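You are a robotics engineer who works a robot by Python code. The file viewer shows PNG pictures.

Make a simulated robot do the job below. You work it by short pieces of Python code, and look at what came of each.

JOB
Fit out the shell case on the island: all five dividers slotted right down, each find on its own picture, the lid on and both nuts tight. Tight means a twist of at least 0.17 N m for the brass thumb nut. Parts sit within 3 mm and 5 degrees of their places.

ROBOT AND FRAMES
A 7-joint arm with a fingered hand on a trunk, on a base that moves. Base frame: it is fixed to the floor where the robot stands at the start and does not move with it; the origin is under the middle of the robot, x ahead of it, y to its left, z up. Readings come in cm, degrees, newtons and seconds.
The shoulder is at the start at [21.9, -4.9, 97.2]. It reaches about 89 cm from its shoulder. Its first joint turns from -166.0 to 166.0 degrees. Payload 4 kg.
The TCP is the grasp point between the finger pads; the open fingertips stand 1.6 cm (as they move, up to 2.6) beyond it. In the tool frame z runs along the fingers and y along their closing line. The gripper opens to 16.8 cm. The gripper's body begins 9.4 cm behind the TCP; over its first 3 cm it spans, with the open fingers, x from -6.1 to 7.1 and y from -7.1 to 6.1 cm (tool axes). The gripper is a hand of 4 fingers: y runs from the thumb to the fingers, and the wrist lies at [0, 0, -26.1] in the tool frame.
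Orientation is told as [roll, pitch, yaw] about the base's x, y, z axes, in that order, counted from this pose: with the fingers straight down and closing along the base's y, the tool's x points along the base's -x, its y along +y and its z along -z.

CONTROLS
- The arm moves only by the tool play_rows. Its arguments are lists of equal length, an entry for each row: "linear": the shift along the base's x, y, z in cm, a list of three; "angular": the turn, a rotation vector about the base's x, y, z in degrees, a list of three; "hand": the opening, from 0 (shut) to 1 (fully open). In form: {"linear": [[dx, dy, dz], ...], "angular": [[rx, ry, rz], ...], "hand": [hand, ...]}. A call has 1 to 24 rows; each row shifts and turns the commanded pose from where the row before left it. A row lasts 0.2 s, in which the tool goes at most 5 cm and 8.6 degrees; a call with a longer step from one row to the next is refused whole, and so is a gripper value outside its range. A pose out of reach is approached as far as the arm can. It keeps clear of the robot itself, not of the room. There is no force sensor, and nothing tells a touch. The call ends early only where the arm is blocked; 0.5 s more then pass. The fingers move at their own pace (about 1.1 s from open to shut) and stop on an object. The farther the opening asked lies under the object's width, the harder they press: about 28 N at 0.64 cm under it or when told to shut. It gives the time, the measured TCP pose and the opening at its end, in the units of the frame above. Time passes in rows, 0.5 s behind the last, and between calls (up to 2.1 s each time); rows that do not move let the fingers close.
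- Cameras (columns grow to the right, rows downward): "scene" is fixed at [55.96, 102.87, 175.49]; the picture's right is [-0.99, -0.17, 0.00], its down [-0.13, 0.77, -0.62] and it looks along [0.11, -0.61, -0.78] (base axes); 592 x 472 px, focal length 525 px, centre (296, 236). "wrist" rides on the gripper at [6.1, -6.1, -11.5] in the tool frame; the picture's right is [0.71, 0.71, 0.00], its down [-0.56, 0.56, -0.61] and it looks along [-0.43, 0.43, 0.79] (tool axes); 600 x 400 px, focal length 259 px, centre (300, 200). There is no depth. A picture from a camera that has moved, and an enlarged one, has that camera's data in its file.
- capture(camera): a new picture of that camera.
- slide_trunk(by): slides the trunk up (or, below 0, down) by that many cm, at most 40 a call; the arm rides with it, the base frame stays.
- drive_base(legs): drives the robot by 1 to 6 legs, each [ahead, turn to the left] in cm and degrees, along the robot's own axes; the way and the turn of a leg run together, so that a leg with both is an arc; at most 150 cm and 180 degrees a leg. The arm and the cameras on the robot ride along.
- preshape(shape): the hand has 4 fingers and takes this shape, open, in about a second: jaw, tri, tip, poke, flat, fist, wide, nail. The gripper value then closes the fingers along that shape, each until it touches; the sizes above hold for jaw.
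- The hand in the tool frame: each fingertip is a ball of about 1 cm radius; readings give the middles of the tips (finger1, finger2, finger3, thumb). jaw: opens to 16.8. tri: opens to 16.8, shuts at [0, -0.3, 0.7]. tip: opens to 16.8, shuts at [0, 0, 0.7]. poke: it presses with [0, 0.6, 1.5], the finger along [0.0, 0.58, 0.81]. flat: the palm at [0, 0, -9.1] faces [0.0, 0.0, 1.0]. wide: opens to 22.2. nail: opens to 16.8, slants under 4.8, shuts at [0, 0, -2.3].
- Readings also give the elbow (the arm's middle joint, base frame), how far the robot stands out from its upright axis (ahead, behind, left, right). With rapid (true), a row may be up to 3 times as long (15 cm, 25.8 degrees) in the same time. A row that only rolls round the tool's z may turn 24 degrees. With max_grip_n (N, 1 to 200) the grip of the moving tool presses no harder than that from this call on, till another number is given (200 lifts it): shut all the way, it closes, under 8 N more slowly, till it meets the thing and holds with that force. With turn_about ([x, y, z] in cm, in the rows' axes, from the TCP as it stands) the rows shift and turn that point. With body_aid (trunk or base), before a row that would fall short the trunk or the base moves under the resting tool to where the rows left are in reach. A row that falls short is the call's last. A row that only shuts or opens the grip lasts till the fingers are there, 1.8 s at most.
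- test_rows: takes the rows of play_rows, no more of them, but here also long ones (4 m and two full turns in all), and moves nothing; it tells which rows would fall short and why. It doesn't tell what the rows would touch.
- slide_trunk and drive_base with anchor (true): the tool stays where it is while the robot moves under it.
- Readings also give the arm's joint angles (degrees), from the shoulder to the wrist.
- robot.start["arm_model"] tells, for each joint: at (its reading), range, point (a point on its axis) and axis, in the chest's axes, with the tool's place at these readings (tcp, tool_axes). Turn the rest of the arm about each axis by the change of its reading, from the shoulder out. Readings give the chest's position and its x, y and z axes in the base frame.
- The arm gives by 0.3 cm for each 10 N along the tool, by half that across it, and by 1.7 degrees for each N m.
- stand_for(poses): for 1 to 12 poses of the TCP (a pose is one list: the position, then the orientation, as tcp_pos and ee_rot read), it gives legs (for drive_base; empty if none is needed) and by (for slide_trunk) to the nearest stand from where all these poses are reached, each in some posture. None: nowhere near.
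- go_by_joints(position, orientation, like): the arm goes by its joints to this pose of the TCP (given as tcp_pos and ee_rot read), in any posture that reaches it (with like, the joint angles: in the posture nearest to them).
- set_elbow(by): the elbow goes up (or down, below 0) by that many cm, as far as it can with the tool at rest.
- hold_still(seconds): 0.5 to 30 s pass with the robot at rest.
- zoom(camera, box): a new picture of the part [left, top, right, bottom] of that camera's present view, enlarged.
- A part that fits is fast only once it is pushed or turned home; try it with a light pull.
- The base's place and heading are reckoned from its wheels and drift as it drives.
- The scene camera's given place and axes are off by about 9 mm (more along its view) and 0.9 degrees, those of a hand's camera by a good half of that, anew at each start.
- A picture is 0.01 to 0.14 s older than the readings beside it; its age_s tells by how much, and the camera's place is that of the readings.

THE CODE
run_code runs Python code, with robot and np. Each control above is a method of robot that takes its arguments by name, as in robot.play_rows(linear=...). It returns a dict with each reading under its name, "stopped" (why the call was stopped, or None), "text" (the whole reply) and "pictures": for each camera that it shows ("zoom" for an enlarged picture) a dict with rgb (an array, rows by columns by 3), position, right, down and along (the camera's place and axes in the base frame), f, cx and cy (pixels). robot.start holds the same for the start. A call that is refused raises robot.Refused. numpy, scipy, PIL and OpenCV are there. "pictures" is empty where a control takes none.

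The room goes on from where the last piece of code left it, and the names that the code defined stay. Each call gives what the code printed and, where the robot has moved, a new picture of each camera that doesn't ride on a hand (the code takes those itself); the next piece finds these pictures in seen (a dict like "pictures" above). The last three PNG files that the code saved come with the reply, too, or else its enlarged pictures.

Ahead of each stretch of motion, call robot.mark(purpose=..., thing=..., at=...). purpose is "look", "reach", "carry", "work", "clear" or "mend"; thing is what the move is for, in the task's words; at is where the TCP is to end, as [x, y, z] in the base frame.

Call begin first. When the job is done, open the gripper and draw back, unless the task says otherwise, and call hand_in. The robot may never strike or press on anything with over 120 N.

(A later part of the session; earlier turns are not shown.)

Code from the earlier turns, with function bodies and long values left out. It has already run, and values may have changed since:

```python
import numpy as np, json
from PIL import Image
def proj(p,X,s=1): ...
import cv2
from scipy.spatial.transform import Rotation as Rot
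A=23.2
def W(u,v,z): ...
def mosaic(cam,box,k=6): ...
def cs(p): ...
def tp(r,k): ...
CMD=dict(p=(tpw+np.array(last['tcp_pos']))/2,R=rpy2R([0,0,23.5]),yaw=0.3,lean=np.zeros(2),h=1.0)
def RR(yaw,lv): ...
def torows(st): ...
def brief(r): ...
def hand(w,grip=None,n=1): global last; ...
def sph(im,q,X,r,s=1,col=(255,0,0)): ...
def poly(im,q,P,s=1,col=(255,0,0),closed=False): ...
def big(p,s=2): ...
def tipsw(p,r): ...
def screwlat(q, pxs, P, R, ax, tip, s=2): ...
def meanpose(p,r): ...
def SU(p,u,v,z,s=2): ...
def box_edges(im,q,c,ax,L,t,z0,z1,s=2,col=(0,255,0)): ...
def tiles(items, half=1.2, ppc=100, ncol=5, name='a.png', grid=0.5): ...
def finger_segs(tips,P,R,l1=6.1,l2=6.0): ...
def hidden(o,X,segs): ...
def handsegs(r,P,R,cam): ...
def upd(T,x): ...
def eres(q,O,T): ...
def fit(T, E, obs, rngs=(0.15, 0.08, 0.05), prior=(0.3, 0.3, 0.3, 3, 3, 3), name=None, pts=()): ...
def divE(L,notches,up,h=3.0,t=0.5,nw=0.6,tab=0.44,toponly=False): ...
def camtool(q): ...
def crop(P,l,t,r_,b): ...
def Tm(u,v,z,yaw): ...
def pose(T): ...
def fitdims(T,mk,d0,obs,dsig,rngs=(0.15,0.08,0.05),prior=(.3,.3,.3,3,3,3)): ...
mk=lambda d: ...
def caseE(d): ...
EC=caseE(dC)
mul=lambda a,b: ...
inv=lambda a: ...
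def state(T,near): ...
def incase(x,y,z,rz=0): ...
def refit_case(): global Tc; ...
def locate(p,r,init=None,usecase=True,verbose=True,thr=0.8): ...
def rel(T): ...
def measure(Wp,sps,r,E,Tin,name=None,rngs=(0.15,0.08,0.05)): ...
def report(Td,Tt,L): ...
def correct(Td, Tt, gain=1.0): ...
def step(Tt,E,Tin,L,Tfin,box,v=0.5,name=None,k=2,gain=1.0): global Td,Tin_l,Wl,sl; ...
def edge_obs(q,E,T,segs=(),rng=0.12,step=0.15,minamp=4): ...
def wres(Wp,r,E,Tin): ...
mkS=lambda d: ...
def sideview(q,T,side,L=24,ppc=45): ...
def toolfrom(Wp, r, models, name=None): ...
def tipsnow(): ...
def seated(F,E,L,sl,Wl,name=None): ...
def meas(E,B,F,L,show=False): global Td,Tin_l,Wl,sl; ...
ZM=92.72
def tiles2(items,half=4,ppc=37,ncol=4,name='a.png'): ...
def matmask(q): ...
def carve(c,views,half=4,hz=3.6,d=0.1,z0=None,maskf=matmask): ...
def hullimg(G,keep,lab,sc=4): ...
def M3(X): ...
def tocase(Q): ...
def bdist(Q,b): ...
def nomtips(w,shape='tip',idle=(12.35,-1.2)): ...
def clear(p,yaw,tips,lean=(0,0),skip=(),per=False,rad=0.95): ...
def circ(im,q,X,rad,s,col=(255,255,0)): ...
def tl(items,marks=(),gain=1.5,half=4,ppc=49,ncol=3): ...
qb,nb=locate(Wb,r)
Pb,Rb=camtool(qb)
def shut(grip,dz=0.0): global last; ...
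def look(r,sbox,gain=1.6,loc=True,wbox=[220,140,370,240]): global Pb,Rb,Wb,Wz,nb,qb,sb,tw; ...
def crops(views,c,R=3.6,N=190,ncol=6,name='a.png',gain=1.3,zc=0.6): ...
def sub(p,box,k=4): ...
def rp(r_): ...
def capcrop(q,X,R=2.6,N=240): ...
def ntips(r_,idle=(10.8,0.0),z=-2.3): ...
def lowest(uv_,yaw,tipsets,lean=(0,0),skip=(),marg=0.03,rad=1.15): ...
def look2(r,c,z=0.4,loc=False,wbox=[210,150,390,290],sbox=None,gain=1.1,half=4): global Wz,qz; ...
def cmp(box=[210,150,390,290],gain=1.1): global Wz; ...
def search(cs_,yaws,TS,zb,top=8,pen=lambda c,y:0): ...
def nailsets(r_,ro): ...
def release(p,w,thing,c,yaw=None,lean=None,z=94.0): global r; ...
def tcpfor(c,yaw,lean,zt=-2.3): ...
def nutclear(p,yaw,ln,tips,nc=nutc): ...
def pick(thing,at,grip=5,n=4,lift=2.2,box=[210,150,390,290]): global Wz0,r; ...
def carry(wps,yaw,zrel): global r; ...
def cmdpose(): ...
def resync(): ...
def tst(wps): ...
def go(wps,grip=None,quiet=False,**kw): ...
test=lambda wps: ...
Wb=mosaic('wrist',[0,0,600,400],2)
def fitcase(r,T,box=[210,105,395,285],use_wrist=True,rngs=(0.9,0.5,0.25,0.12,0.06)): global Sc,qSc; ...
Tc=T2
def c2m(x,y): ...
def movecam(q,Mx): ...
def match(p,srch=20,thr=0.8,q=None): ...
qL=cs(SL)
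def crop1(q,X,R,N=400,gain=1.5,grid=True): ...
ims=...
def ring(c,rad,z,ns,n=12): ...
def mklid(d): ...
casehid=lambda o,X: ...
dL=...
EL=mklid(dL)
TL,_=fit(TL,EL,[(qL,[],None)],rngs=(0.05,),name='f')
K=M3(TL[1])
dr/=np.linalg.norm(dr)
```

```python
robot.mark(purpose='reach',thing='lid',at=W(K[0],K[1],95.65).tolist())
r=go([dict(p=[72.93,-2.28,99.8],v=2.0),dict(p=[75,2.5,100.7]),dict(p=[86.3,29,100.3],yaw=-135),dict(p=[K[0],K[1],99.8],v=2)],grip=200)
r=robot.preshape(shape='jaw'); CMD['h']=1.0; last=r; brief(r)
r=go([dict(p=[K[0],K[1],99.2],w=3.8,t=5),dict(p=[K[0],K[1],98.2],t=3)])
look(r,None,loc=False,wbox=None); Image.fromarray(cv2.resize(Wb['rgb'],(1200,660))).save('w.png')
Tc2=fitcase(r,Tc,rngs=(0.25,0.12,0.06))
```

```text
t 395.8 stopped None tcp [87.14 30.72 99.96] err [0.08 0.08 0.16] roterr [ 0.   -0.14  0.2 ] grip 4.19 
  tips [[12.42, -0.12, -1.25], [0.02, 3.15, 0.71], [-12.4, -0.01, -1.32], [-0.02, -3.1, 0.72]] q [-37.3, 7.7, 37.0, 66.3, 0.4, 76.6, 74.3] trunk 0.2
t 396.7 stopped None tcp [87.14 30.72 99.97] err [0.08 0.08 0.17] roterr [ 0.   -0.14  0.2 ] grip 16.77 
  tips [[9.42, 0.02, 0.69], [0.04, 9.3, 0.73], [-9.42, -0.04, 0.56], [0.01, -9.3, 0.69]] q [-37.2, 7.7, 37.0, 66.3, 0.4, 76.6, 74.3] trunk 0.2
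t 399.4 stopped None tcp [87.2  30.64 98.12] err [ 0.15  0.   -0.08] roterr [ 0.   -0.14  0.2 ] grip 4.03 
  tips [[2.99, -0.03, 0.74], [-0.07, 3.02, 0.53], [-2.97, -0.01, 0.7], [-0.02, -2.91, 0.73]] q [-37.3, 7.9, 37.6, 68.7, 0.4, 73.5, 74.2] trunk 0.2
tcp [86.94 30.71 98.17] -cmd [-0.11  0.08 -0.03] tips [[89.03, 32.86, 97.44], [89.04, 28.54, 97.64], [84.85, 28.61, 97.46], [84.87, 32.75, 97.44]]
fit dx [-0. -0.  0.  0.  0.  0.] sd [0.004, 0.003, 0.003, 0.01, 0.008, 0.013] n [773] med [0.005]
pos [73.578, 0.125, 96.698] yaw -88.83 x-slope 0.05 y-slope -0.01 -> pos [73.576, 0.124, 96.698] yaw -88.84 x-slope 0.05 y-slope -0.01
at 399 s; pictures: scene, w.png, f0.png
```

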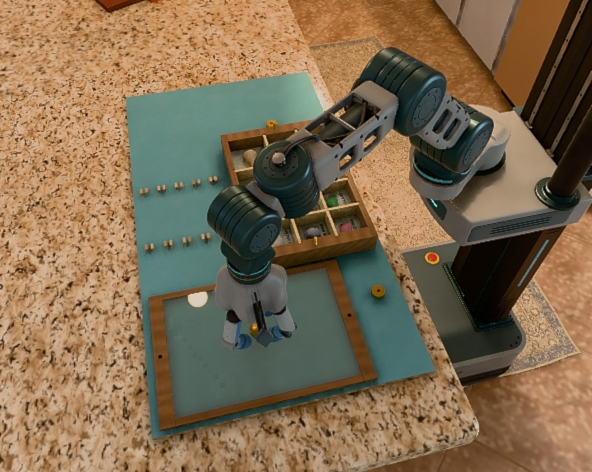

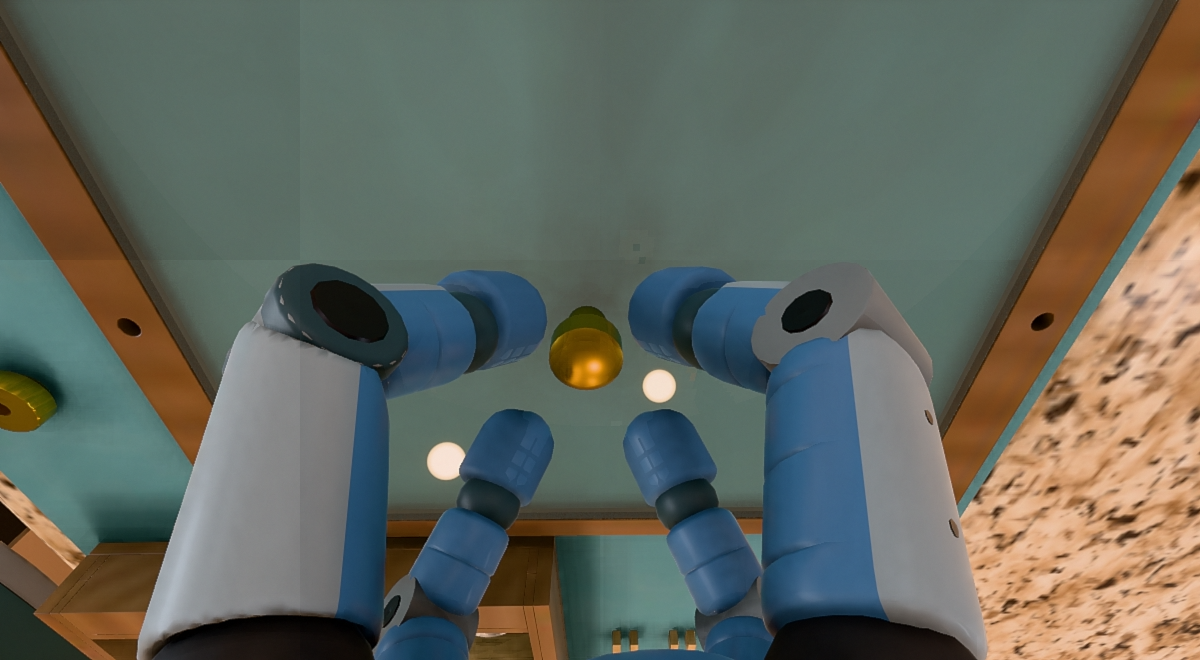

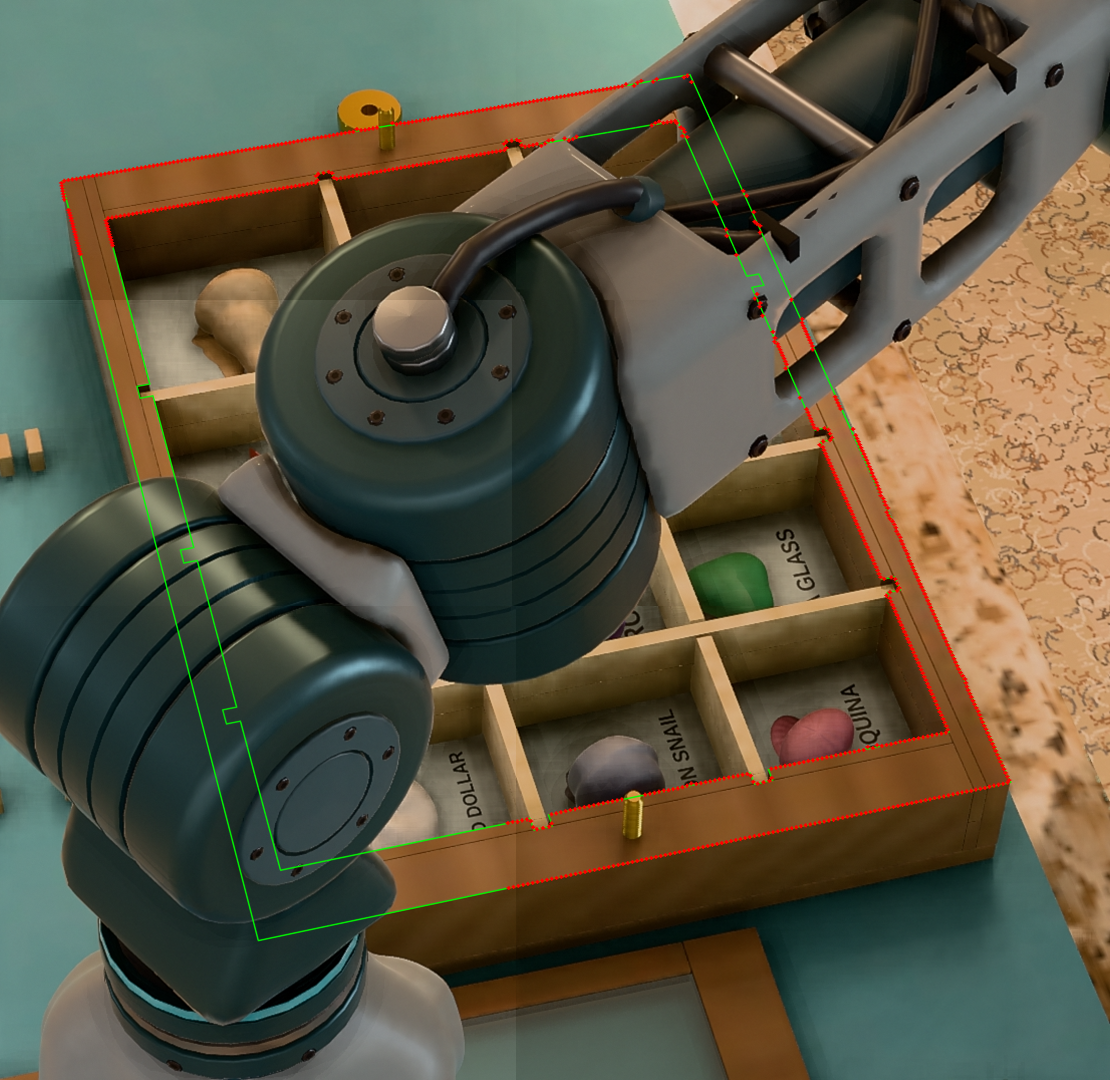

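```python
def wristlid(r,T0,rngs=(0.4,0.2,0.1,0.05),name=None,q=None):
    q=q or qb; P_,R_=camtool(q)
    T,_=fit(T0,EL,[(q,handsegs(r,P_,R_,'wrist'),None)],rngs=rngs,prior=(.5,.5,.5,1,1,1),name=name)
    return T,mul(inv((R_,P_)),T)
Tw,HL=wristlid(r,TL,name='f'); print(pose(Tw)); 
Thand=mul(TL,inv(HL)); print('tool by lid',pose(Thand), 'tips',np.round(M3(Thand[1]+np.array(r['fingertips'])@Thand[0].T),2).tolist())
```

```text
fit dx [ 0.19  0.01 -0.03 -0.01 -0.03 -0.03] sd [0.019, 0.004, 0.003, 0.047, 0.068, 0.038] n [418] med [0.008]
pos [86.867, 30.639, 93.477] yaw 0.31 x-slope -0.03 y-slope 0.04
tool by lid pos [87.134, 30.71, 98.141] yaw -134.80 x-slope 0.10 y-slope 0.02 tips [[89.22, 32.85, 97.41], [89.23, 28.53, 97.61], [85.03, 28.61, 97.44], [85.06, 32.75, 97.41]]
at 399 s; pictures: f0.png
```

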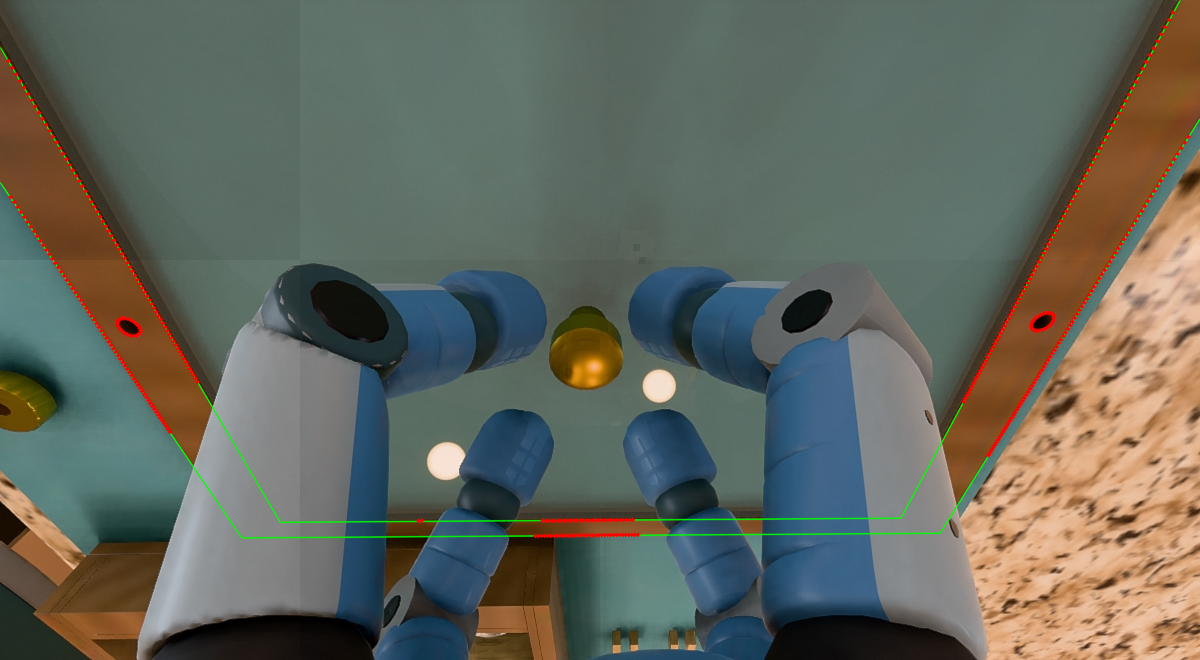

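```python
r=go([dict(p=[86.98,30.56,96.6],v=1.2),dict(p=[86.98,30.56,95.7],v=0.7)])
r=hand(0,grip=28,n=2)
look(r,None,loc=False,wbox=[220,140,380,260],gain=1.2)
Tw,HL0=wristlid(r,TL); print(pose(Tw)); Thand=mul(TL,inv(HL0)); print('tool by lid',pose(Thand), 'tips',np.round(M3(Thand[1]+np.array(r['fingertips'])@Thand[0].T),2).tolist())
```

```text
t 400.6 stopped None tcp [87.08 30.51 95.82] err [ 0.1  -0.05  0.12] roterr [-0.07 -0.07  0.2 ] grip 3.79 
  tips [[2.76, 0.0, 0.71], [0.04, 2.78, 0.76], [-2.97, -0.01, 0.7], [-0.02, -2.91, 0.73]] q [-37.5, 8.2, 38.6, 72.0, 0.3, 69.3, 74.2] trunk 0.2
t 402.7 stopped None tcp [87.03 30.63 95.68] err [ 0.05  0.07 -0.02] roterr [-0.07 -0.21  0.2 ] grip 2.04 
  tips [[1.87, 0.03, 0.64], [-0.05, 1.86, 0.58], [-1.8, 0.0, 0.59], [0.0, -1.83, 0.62]] q [-37.5, 8.1, 38.6, 72.0, 0.4, 69.2, 74.2] trunk 0.2
tcp [86.94 30.7  95.75] -cmd [-0.04  0.14  0.05] tips [[88.28, 32.01, 95.11], [88.23, 29.35, 95.17], [85.67, 29.42, 95.16], [85.65, 31.99, 95.12]]
fit dx [ 0.07  0.06 -0.12  0.02  0.01  0.02] sd [0.022, 0.004, 0.003, 0.045, 0.062, 0.042] n [414] med [0.009]
pos [86.98, 30.696, 93.569] yaw 0.27 x-slope 0.01 y-slope 0.01
tool by lid pos [87.015, 30.639, 95.629] yaw -134.81 x-slope 0.10 y-slope 0.15 tips [[88.36, 31.94, 94.99], [88.3, 29.29, 95.05], [85.75, 29.36, 95.04], [85.72, 31.93, 95.0]]
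at 403 s; pictures: scene, w.png
```

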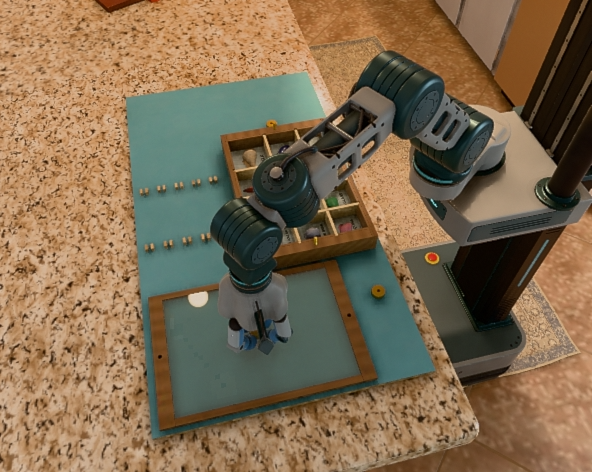

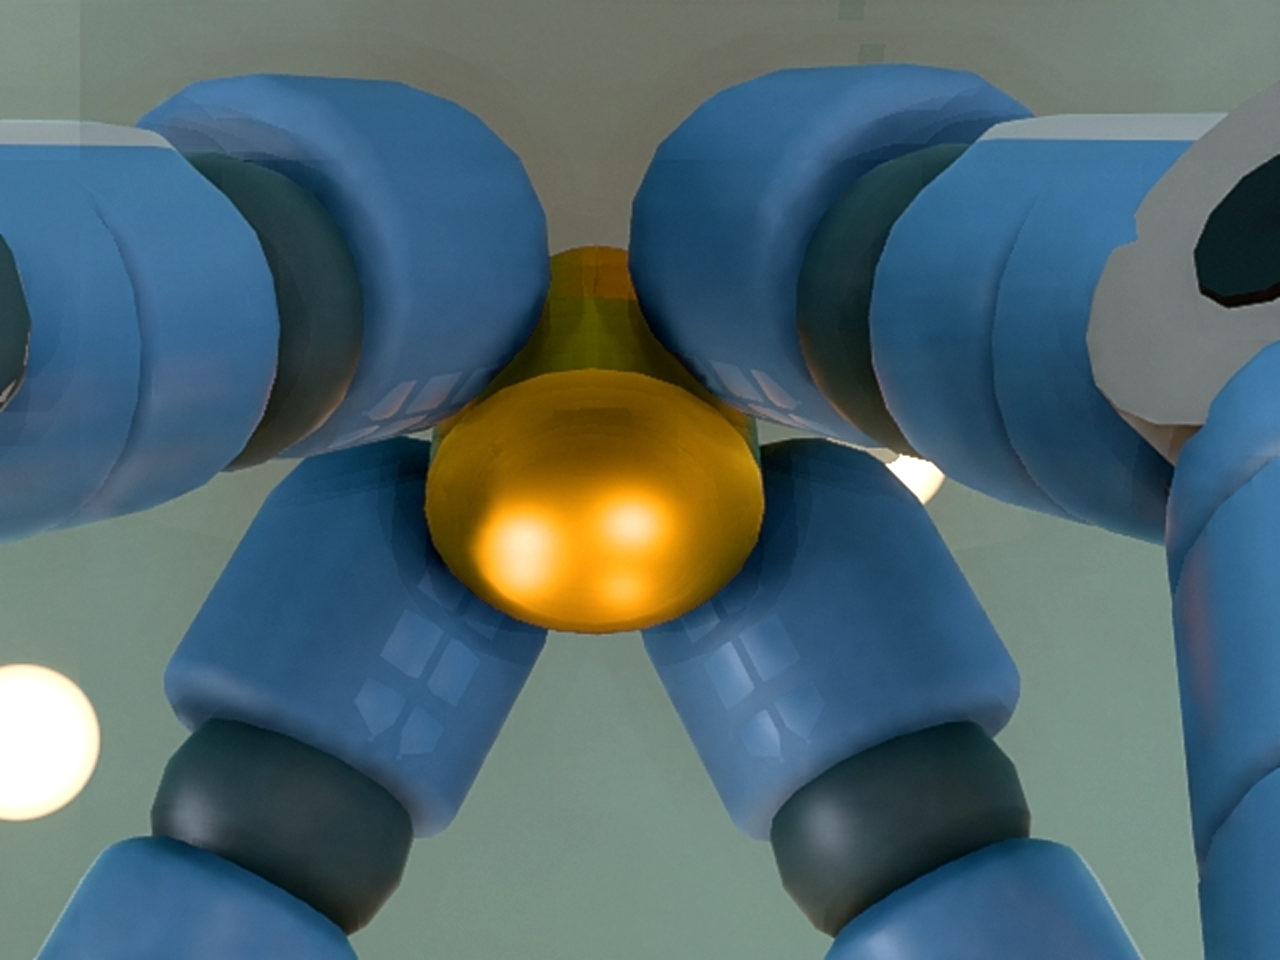

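```python
robot.mark(purpose='carry',thing='lid',at=W(73.58,0.12,99.6).tolist())
r=go([dict(d=[0,0,0.6],t=1),dict(d=[0,0.2,2.4],v=1.0)])
look(r,None,loc=False,wbox=None)
Tw,HL=wristlid(r,mul((Rb,Pb),HL0),rngs=(0.6,0.3,0.12,0.05),name='f'); print(pose(Tw)); d_=mul(inv(HL0),HL); print('slip',d_[1],np.degrees(Rot.from_matrix(d_[0]).as_rotvec()))
```

```text
t 404.6 stopped None tcp [87.01 30.71 98.62] err [ 0.03 -0.05 -0.08] roterr [ 0.   -0.14  0.2 ] grip 2.06 
  tips [[1.87, 0.03, 0.64], [-0.05, 1.86, 0.58], [-1.8, 0.0, 0.59], [0.0, -1.83, 0.62]] q [-37.3, 7.6, 37.2, 68.3, 0.4, 74.4, 74.5] trunk 0.2
tcp [86.91 30.9  98.88] -cmd [-0.07  0.14  0.18] tips [[88.25, 32.21, 98.25], [88.2, 29.56, 98.3], [85.65, 29.62, 98.29], [85.61, 32.19, 98.26]]
fit dx [ 0.02  0.   -0.01 -0.25  0.51 -0.22] sd [0.023, 0.004, 0.003, 0.046, 0.065, 0.044] n [413] med [0.01]
pos [86.932, 30.901, 96.707] yaw 0.60 x-slope 0.58 y-slope 0.38
slip [ 0.02  0.   -0.01] [-0.25  0.51 -0.22]
at 405 s; pictures: scene, f0.png
```

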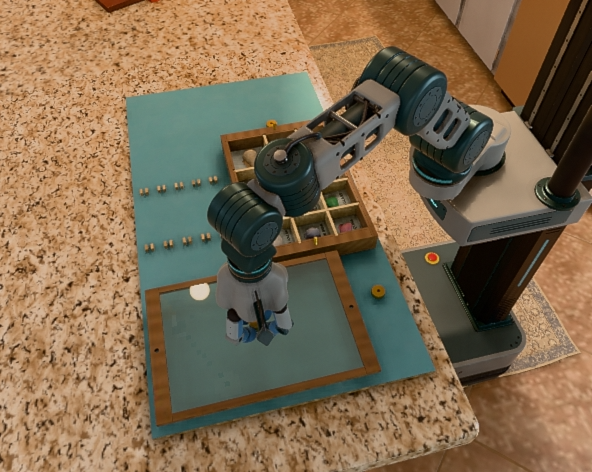

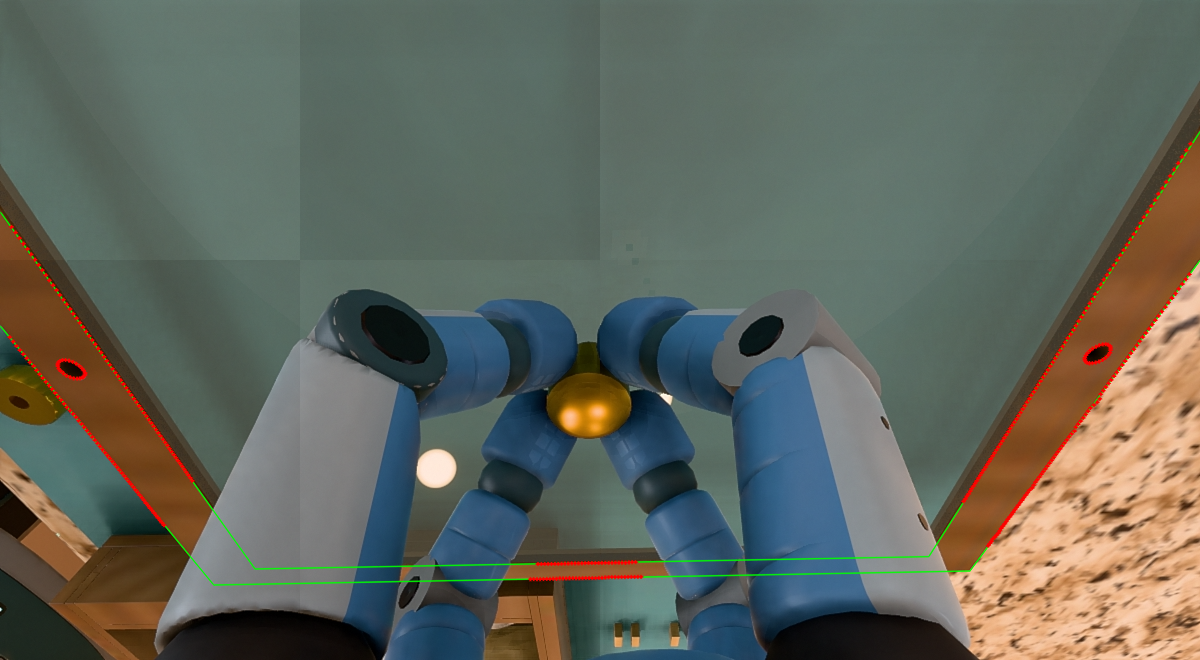

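```python
r=go([dict(p=[86.9,30.7,102.6],v=1.5),dict(p=[86.0,28.5,103.2],yaw=-131,t=2),dict(p=[74.8,2.6,103.1],yaw=-49,wv=5.5),dict(p=[73.6,0.1,102.7],yaw=-44.5,t=3),dict(p=[73.6,0.1,102.15],t=2)])
look(r,None,loc=False,wbox=None)
Tw,HL=wristlid(r,mul((Rb,Pb),HL),rngs=(0.6,0.3,0.12,0.05),name='f'); print(pose(Tw)); d_=mul(inv(HL0),HL); print('slip',d_[1],np.degrees(Rot.from_matrix(d_[0]).as_rotvec()))
Sc=mosaic('scene',[205,100,400,285],6); qSc=cs(Sc)
TL1,_=fit(Tw,EL,[(qSc,handsegs(r,Pb,Rb,'scene'),None)],rngs=(0.4,0.2,0.1,0.05),prior=(.3,.3,.15,.15,.15,1),name='g'); print(pose(TL1),pose(Tc))
```

```text
t 410.8 stopped None tcp [ 73.58   0.08 102.11] err [-0.02 -0.02 -0.04] roterr [0.14 0.   0.2 ] grip 2.01 
  tips [[1.87, 0.03, 0.64], [-0.05, 1.86, 0.58], [-1.8, 0.0, 0.59], [0.0, -1.83, 0.62]] q [-4.5, 1.1, -15.0, 129.1, -0.3, 66.0, -41.7] trunk 0.2
tcp [ 73.52   0.21 102.23] -cmd [-0.08  0.11  0.08] tips [[72.2, 1.53, 101.59], [74.86, 1.5, 101.65], [74.81, -1.05, 101.63], [72.25, -1.11, 101.6]]
fit dx [ 0.01 -0.    0.    0.13 -0.33 -0.36] sd [0.022, 0.004, 0.003, 0.046, 0.064, 0.044] n [409] med [0.008]
pos [73.528, 0.217, 100.047] yaw 91.47 x-slope 0.22 y-slope 0.29
slip [ 0.02 -0.   -0.  ] [-0.13  0.18 -0.58]
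fit dx [-0.08 -0.01  0.02  0.07  0.05  0.08] sd [0.02, 0.005, 0.021, 0.044, 0.03, 0.015] n [1616] med [0.016]
pos [73.539, 0.293, 100.024] yaw 91.38 x-slope 0.27 y-slope 0.23 pos [73.578, 0.125, 96.698] yaw -88.83 x-slope 0.05 y-slope -0.01
at 411 s; pictures: scene, f0.png, g0.png
```

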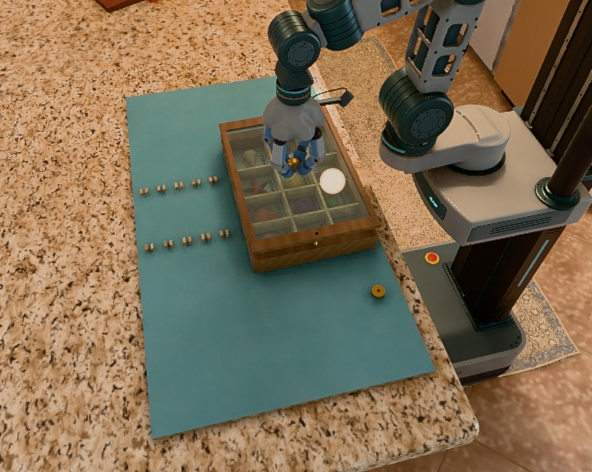

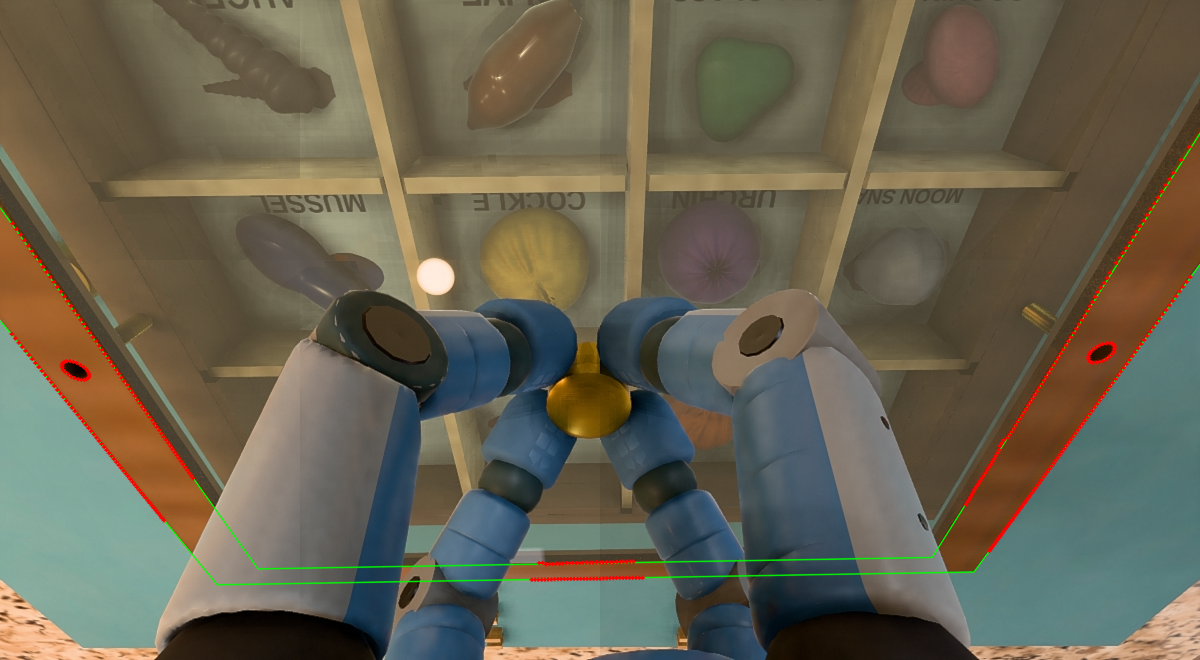

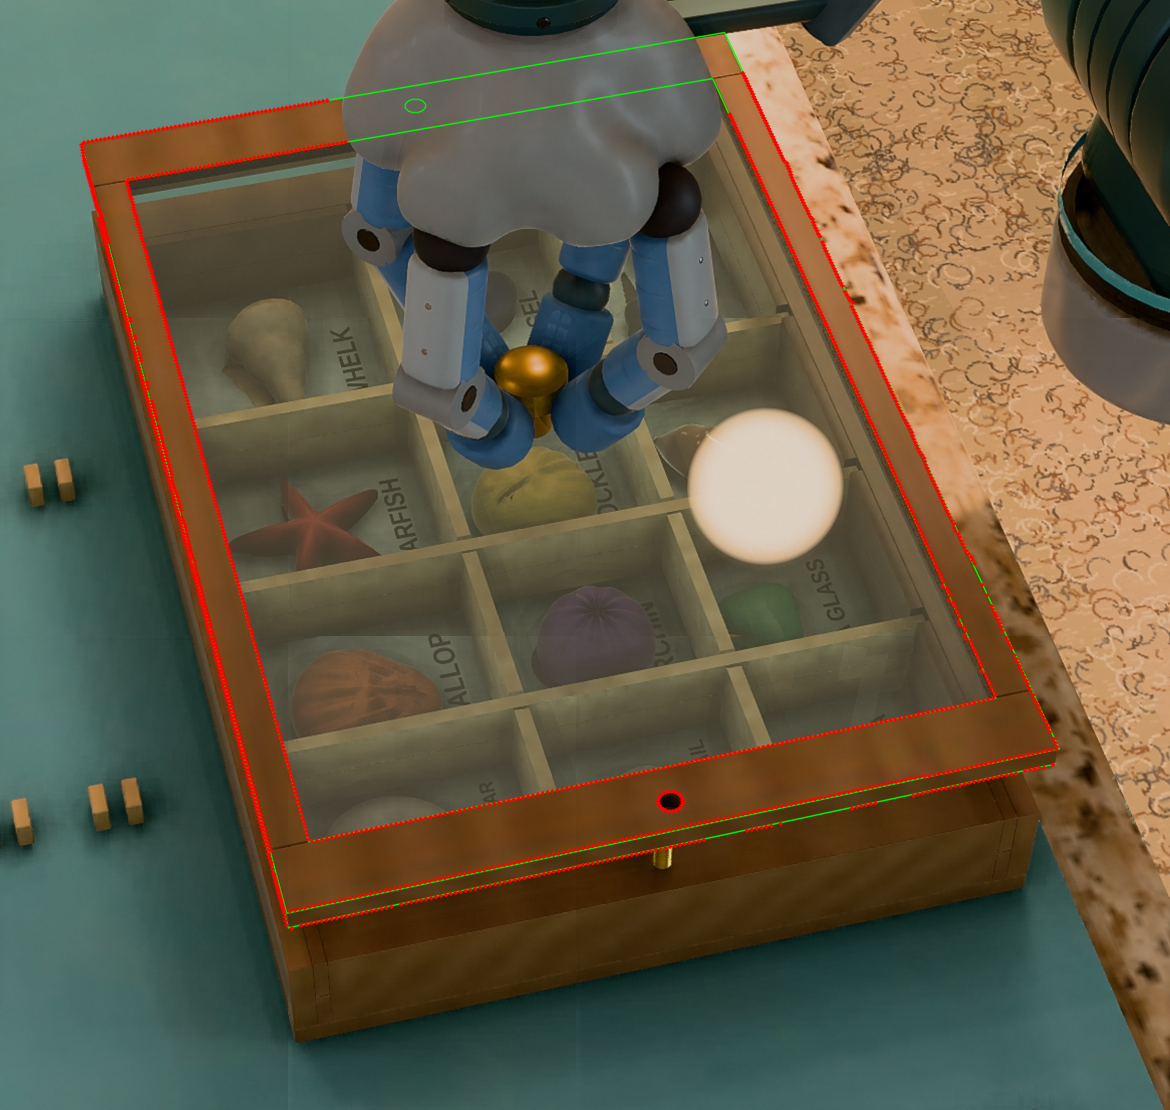

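```python
def lidhid(TLx):
    Ti=inv(TLx)
    def f(o,X):
        o_=Ti[0]@o+Ti[1]; x=X@Ti[0].T+Ti[1]; hid=np.zeros(len(X),bool)
        for z in (0,0.73):
            t=(z-o_[2])/(x[:,2]-o_[2]); c=o_+(x-o_)*t[:,None]
            hid|=(x[:,2]>0.74)&(abs(c[:,0])<17.55)&(abs(c[:,1])<12.1)&((abs(c[:,0])>14.9)|(abs(c[:,1])>10.63))
        return hid
    return f
def holes(T,Tcase):
    D=mul(inv(Tcase),T); out=[]
    for s in (1,-1):
        h=D[0]@np.array([s*16.332,0,0.73])+D[1]; sgn=np.sign(h[0]); e=Tcase[0]@(h-[sgn*16.332,0,0]); out.append((int(np.sign(M3(Tcase[0]@h)[1])),np.round(M3(e),3).tolist()))
    return sorted(out)
def mlid(r,name=None):
    global HL,Tw,TL1,Sc,qSc,casehid,Tcw
    look(r,None,loc=False,wbox=None)
    Tw,HL=wristlid(r,mul((Rb,Pb),HL),rngs=(0.3,0.12,0.05))
    Sc=mosaic('scene',[205,100,400,285],6); qSc=cs(Sc)
    TL1,_=fit(Tw,EL,[(qSc,handsegs(r,Pb,Rb,'scene'),None)],rngs=(0.3,0.12,0.05),prior=(.3,.3,.15,.15,.15,1))
    casehid=lidhid(Tw)
    Tcw,_=fit(Tc,list(EC)+EDIV,[(qb,handsegs(r,Pb,Rb,'wrist'),None)],rngs=(0.25,0.12,0.06),prior=(.3,.3,.2,.2,.2,.5),name=name)
    casehid=lambda o,X: np.zeros(len(X),bool)
    print('scene lid',pose(TL1),'\n  holes',holes(TL1,Tc),'\n  wrist holes',holes(Tw,Tcw))
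EDIV=[]
for x in (-6.105,1.708,8.719):
    for s in (-1,1): EDIV.append(((x+s*0.25,-10.7,0.28),(x+s*0.25,10.7,0.28),[(0,0,-1)]))
r=go([dict(d=[0.04,-0.15,-0.4],yaw=-44.7,t=2)])
mlid(r,'f')
```

```text
t 411.7 stopped None tcp [ 73.64  -0.06 101.85] err [-0.   -0.01  0.1 ] roterr [0.14 0.   0.4 ] grip 2.01 
  tips [[1.87, 0.03, 0.64], [-0.05, 1.86, 0.58], [-1.8, 0.0, 0.59], [0.0, -1.83, 0.62]] q [-4.3, 1.1, -14.8, 129.6, -0.3, 65.1, -41.9] trunk 0.2
tcp [ 73.63  -0.1  101.78] -cmd [-0.01 -0.05  0.03] tips [[72.31, 1.23, 101.14], [74.96, 1.2, 101.2], [74.92, -1.35, 101.19], [72.35, -1.41, 101.16]]
fit dx [-0.    0.   -0.   -0.02 -0.   -0.02] sd [0.023, 0.004, 0.003, 0.047, 0.065, 0.044] n [406] med [0.008]
fit dx [-0.24  0.09 -0.05  0.18 -0.2   0.02] sd [0.021, 0.005, 0.022, 0.044, 0.031, 0.015] n [1641] med [0.022]
fit dx [-0.13  0.12 -0.01 -0.1  -0.22  0.05] sd [0.004, 0.007, 0.006, 0.064, 0.036, 0.023] n [364] med [0.009]
scene lid pos [73.535, 0.156, 99.656] yaw 91.41 x-slope 0.13 y-slope 0.10 
  holes [(-1, [0.025, 0.031, 2.278]), (1, [-0.113, 0.027, 2.177])] 
  wrist holes [(-1, [0.02, -0.081, 2.214]), (1, [-0.16, -0.086, 2.122])]
at 412 s; pictures: scene, f0.png
```

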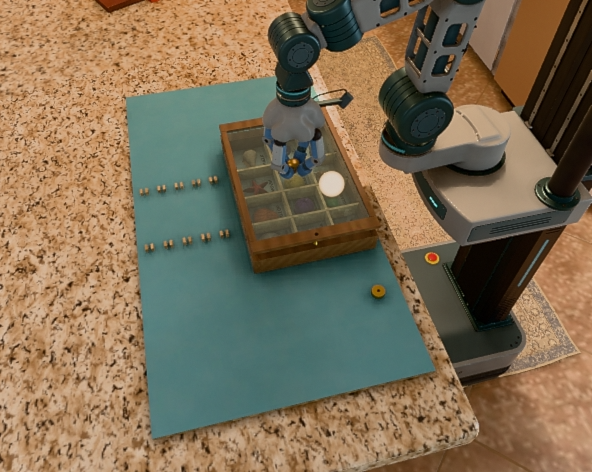

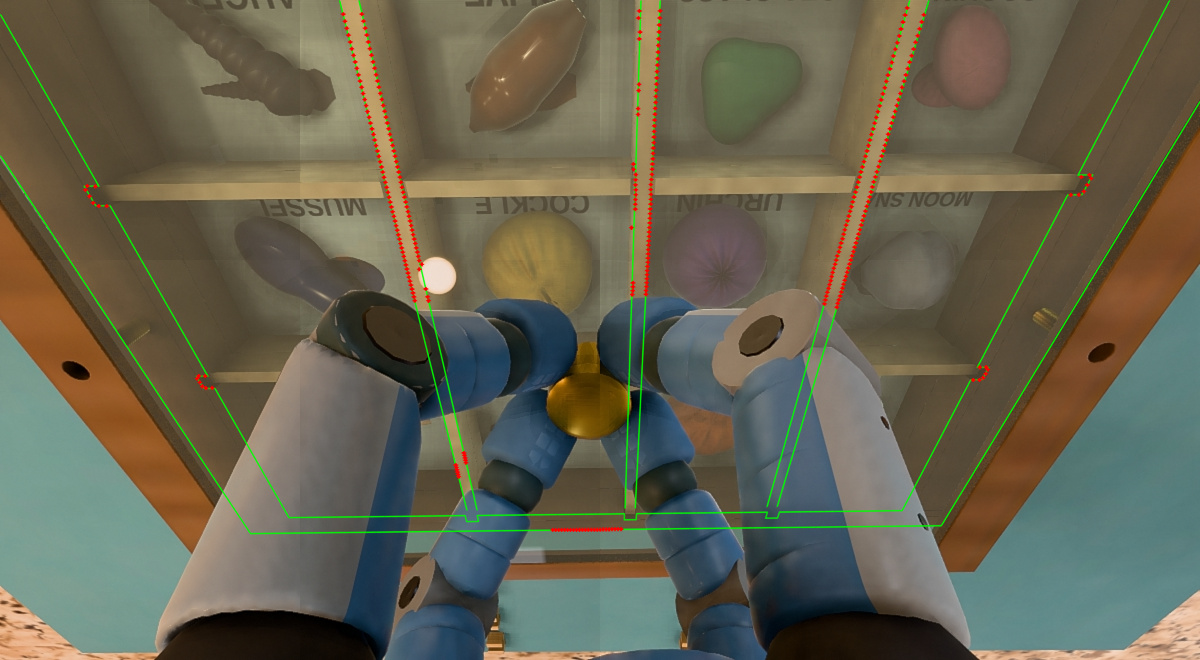

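```python
r=go([dict(d=[0.06,0.02,-0.1],yaw=-45.05,t=2)])
mlid(r)
```

```text
t 412.6 stopped None tcp [ 73.6   -0.09 101.68] err [-0.1  -0.06  0.03] roterr [0.14 0.   0.35] grip 2.01 
  tips [[1.87, 0.03, 0.64], [-0.05, 1.86, 0.58], [-1.8, 0.0, 0.59], [0.0, -1.83, 0.62]] q [-4.4, 1.2, -14.6, 129.6, -0.3, 64.9, -41.5] trunk 0.2
tcp [ 73.51   0.04 101.74] -cmd [-0.19  0.07  0.09] tips [[72.2, 1.37, 101.1], [74.85, 1.32, 101.16], [74.79, -1.23, 101.14], [72.22, -1.26, 101.12]]
fit dx [-0.   -0.    0.   -0.06 -0.08  0.05] sd [0.023, 0.004, 0.003, 0.047, 0.066, 0.045] n [396] med [0.008]
fit dx [-0.12 -0.08 -0.01  0.21 -0.13  0.09] sd [0.021, 0.005, 0.021, 0.044, 0.031, 0.015] n [1646] med [0.022]
fit dx [-0.01 -0.05 -0.06 -0.07 -0.16 -0.04] sd [0.004, 0.006, 0.006, 0.063, 0.034, 0.02] n [363] med [0.01]
scene lid pos [73.593, 0.172, 99.567] yaw 90.87 x-slope 0.07 y-slope 0.21 
  holes [(-1, [-0.073, 0.044, 2.172]), (1, [0.098, 0.047, 2.105])] 
  wrist holes [(-1, [-0.088, -0.063, 2.099]), (1, [0.051, -0.06, 2.047])]
at 413 s; pictures: scene, 2785_zoom.png, 2786_zoom.png, 2787_zoom.png
```

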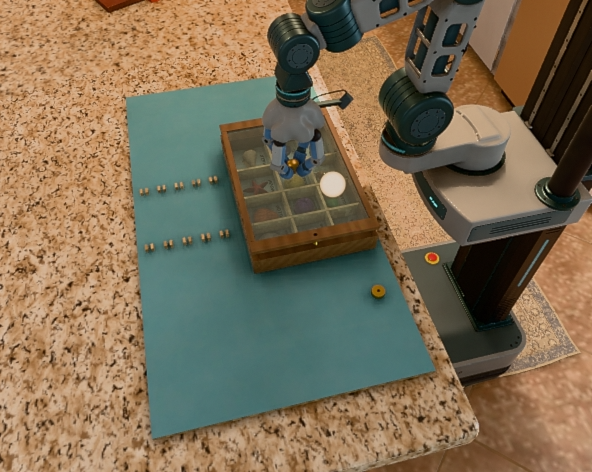

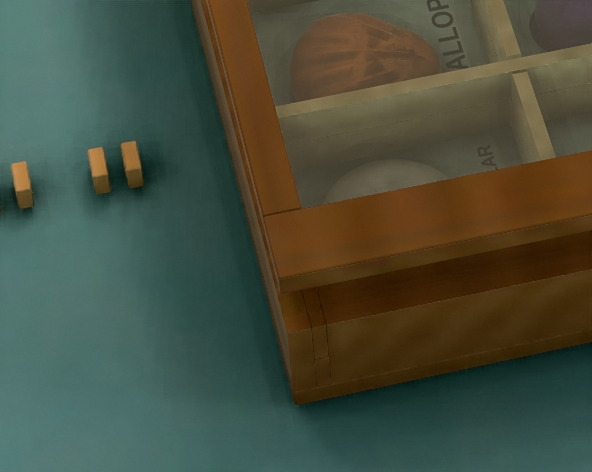

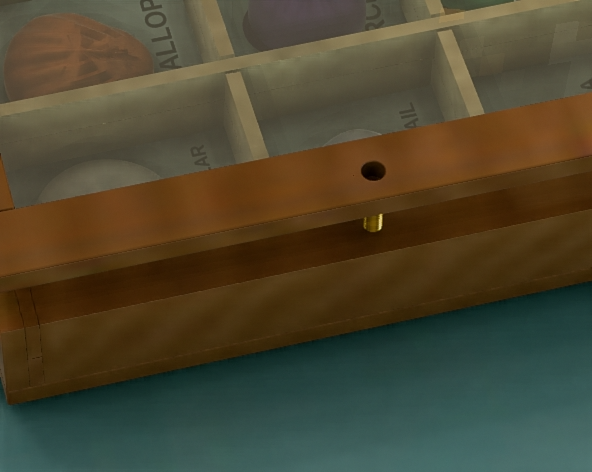

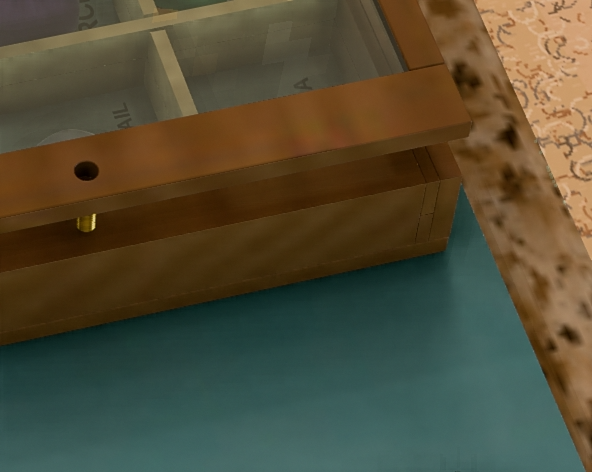

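```python
r=go([dict(d=[0,0,-0.1],yaw=-44.85,t=1),dict(d=[0,0,-0.65],v=0.25)])
mlid(r); Image.fromarray(cv2.resize(Wb['rgb'],(1200,660))).save('w.png')
```

```text
t 414.1 stopped None tcp [ 73.68  -0.04 100.9 ] err [-0.02 -0.01  0.  ] roterr [0.07 0.07 0.15] grip 2.02 
  tips [[1.87, 0.03, 0.64], [0.01, 1.84, 0.56], [-1.8, 0.0, 0.59], [0.0, -1.83, 0.62]] q [-4.4, 1.2, -13.9, 130.7, -0.3, 63.2, -41.4] trunk 0.2
tcp [ 73.58   0.05 100.82] -cmd [-0.12  0.08 -0.08] tips [[72.27, 1.38, 100.19], [74.87, 1.36, 100.26], [74.86, -1.22, 100.23], [72.3, -1.25, 100.2]]
fit dx [-0.    0.01 -0.    0.07 -0.14 -0.1 ] sd [0.023, 0.004, 0.003, 0.046, 0.064, 0.044] n [403] med [0.007]
fit dx [-0.15 -0.04 -0.11  0.19 -0.11  0.08] sd [0.021, 0.005, 0.022, 0.045, 0.032, 0.015] n [1636] med [0.021]
fit dx [-0.04  0.01  0.03 -0.09 -0.18 -0.08] sd [0.006, 0.016, 0.005, 0.054, 0.033, 0.047] n [429] med [0.012]
scene lid pos [73.617, 0.215, 98.753] yaw 90.98 x-slope -0.08 y-slope 0.13 
  holes [(-1, [-0.015, 0.09, 1.316]), (1, [0.09, 0.092, 1.333])] 
  wrist holes [(-1, [-0.064, -0.026, 1.222]), (1, [0.041, -0.024, 1.276])]
at 414 s; pictures: scene, w.png
```

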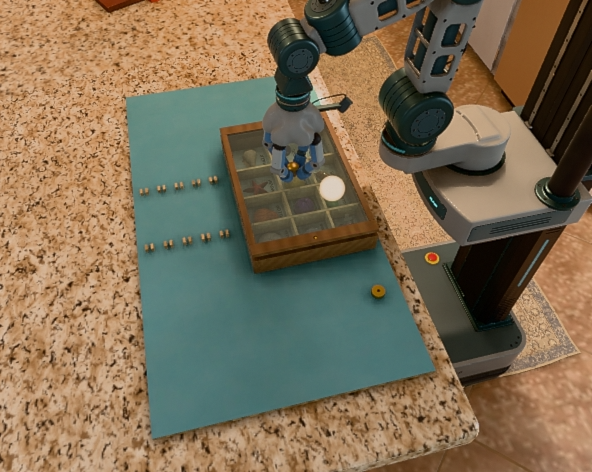

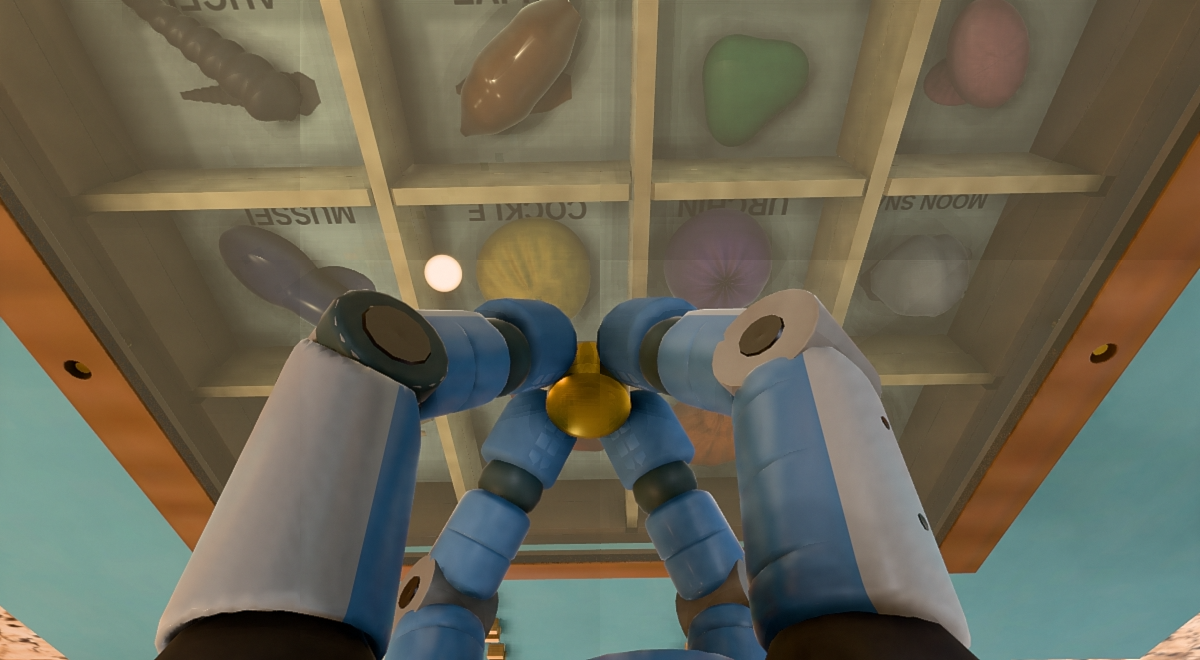

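```python
robot.mark(purpose='carry',thing='lid',at=W(73.68,-0.05,99.35).tolist())
r=go([dict(d=[-0.02,-0.02,-1.1],v=0.45),dict(d=[0,0,-0.45],v=0.25)])
mlid(r); Image.fromarray(cv2.resize(Wb['rgb'],(1200,660))).save('w.png'); Image.fromarray(Sc['rgb']).save('s.png')
```

```text
t 415.8 stopped None tcp [73.59 -0.1  99.65] err [-0.09 -0.05  0.3 ] roterr [ 0.07 -0.07  0.15] grip 2.02 
  tips [[1.87, 0.03, 0.64], [0.01, 1.84, 0.56], [-1.8, 0.0, 0.59], [0.0, -1.83, 0.62]] q [-4.3, 1.1, -12.8, 132.5, -0.3, 60.3, -41.5] trunk 0.2
tcp [73.67  0.04 99.76] -cmd [-0.01  0.09  0.41] tips [[72.37, 1.38, 99.12], [74.96, 1.36, 99.2], [74.95, -1.22, 99.17], [72.39, -1.26, 99.14]]
fit dx [ 0.02 -0.01 -0.04  0.12 -0.11 -0.03] sd [0.023, 0.007, 0.004, 0.046, 0.065, 0.043] n [398] med [0.004]
fit dx [-0.07  0.12  0.05  0.14 -0.08 -0.04] sd [0.023, 0.006, 0.024, 0.048, 0.033, 0.018] n [1620] med [0.021]
fit dx [ 0.06  0.07 -0.12 -0.13 -0.24 -0.02] sd [0.009, 0.051, 0.01, 0.104, 0.051, 0.081] n [366] med [0.005]
scene lid pos [73.563, 0.106, 97.567] yaw 91.09 x-slope -0.16 y-slope -0.12 
  holes [(-1, [-0.036, -0.018, 0.109]), (1, [0.009, -0.017, 0.17])] 
  wrist holes [(-1, [0.001, -0.143, -0.003]), (1, [0.082, -0.141, 0.152])]
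at 416 s; pictures: scene, w.png, s.png
```

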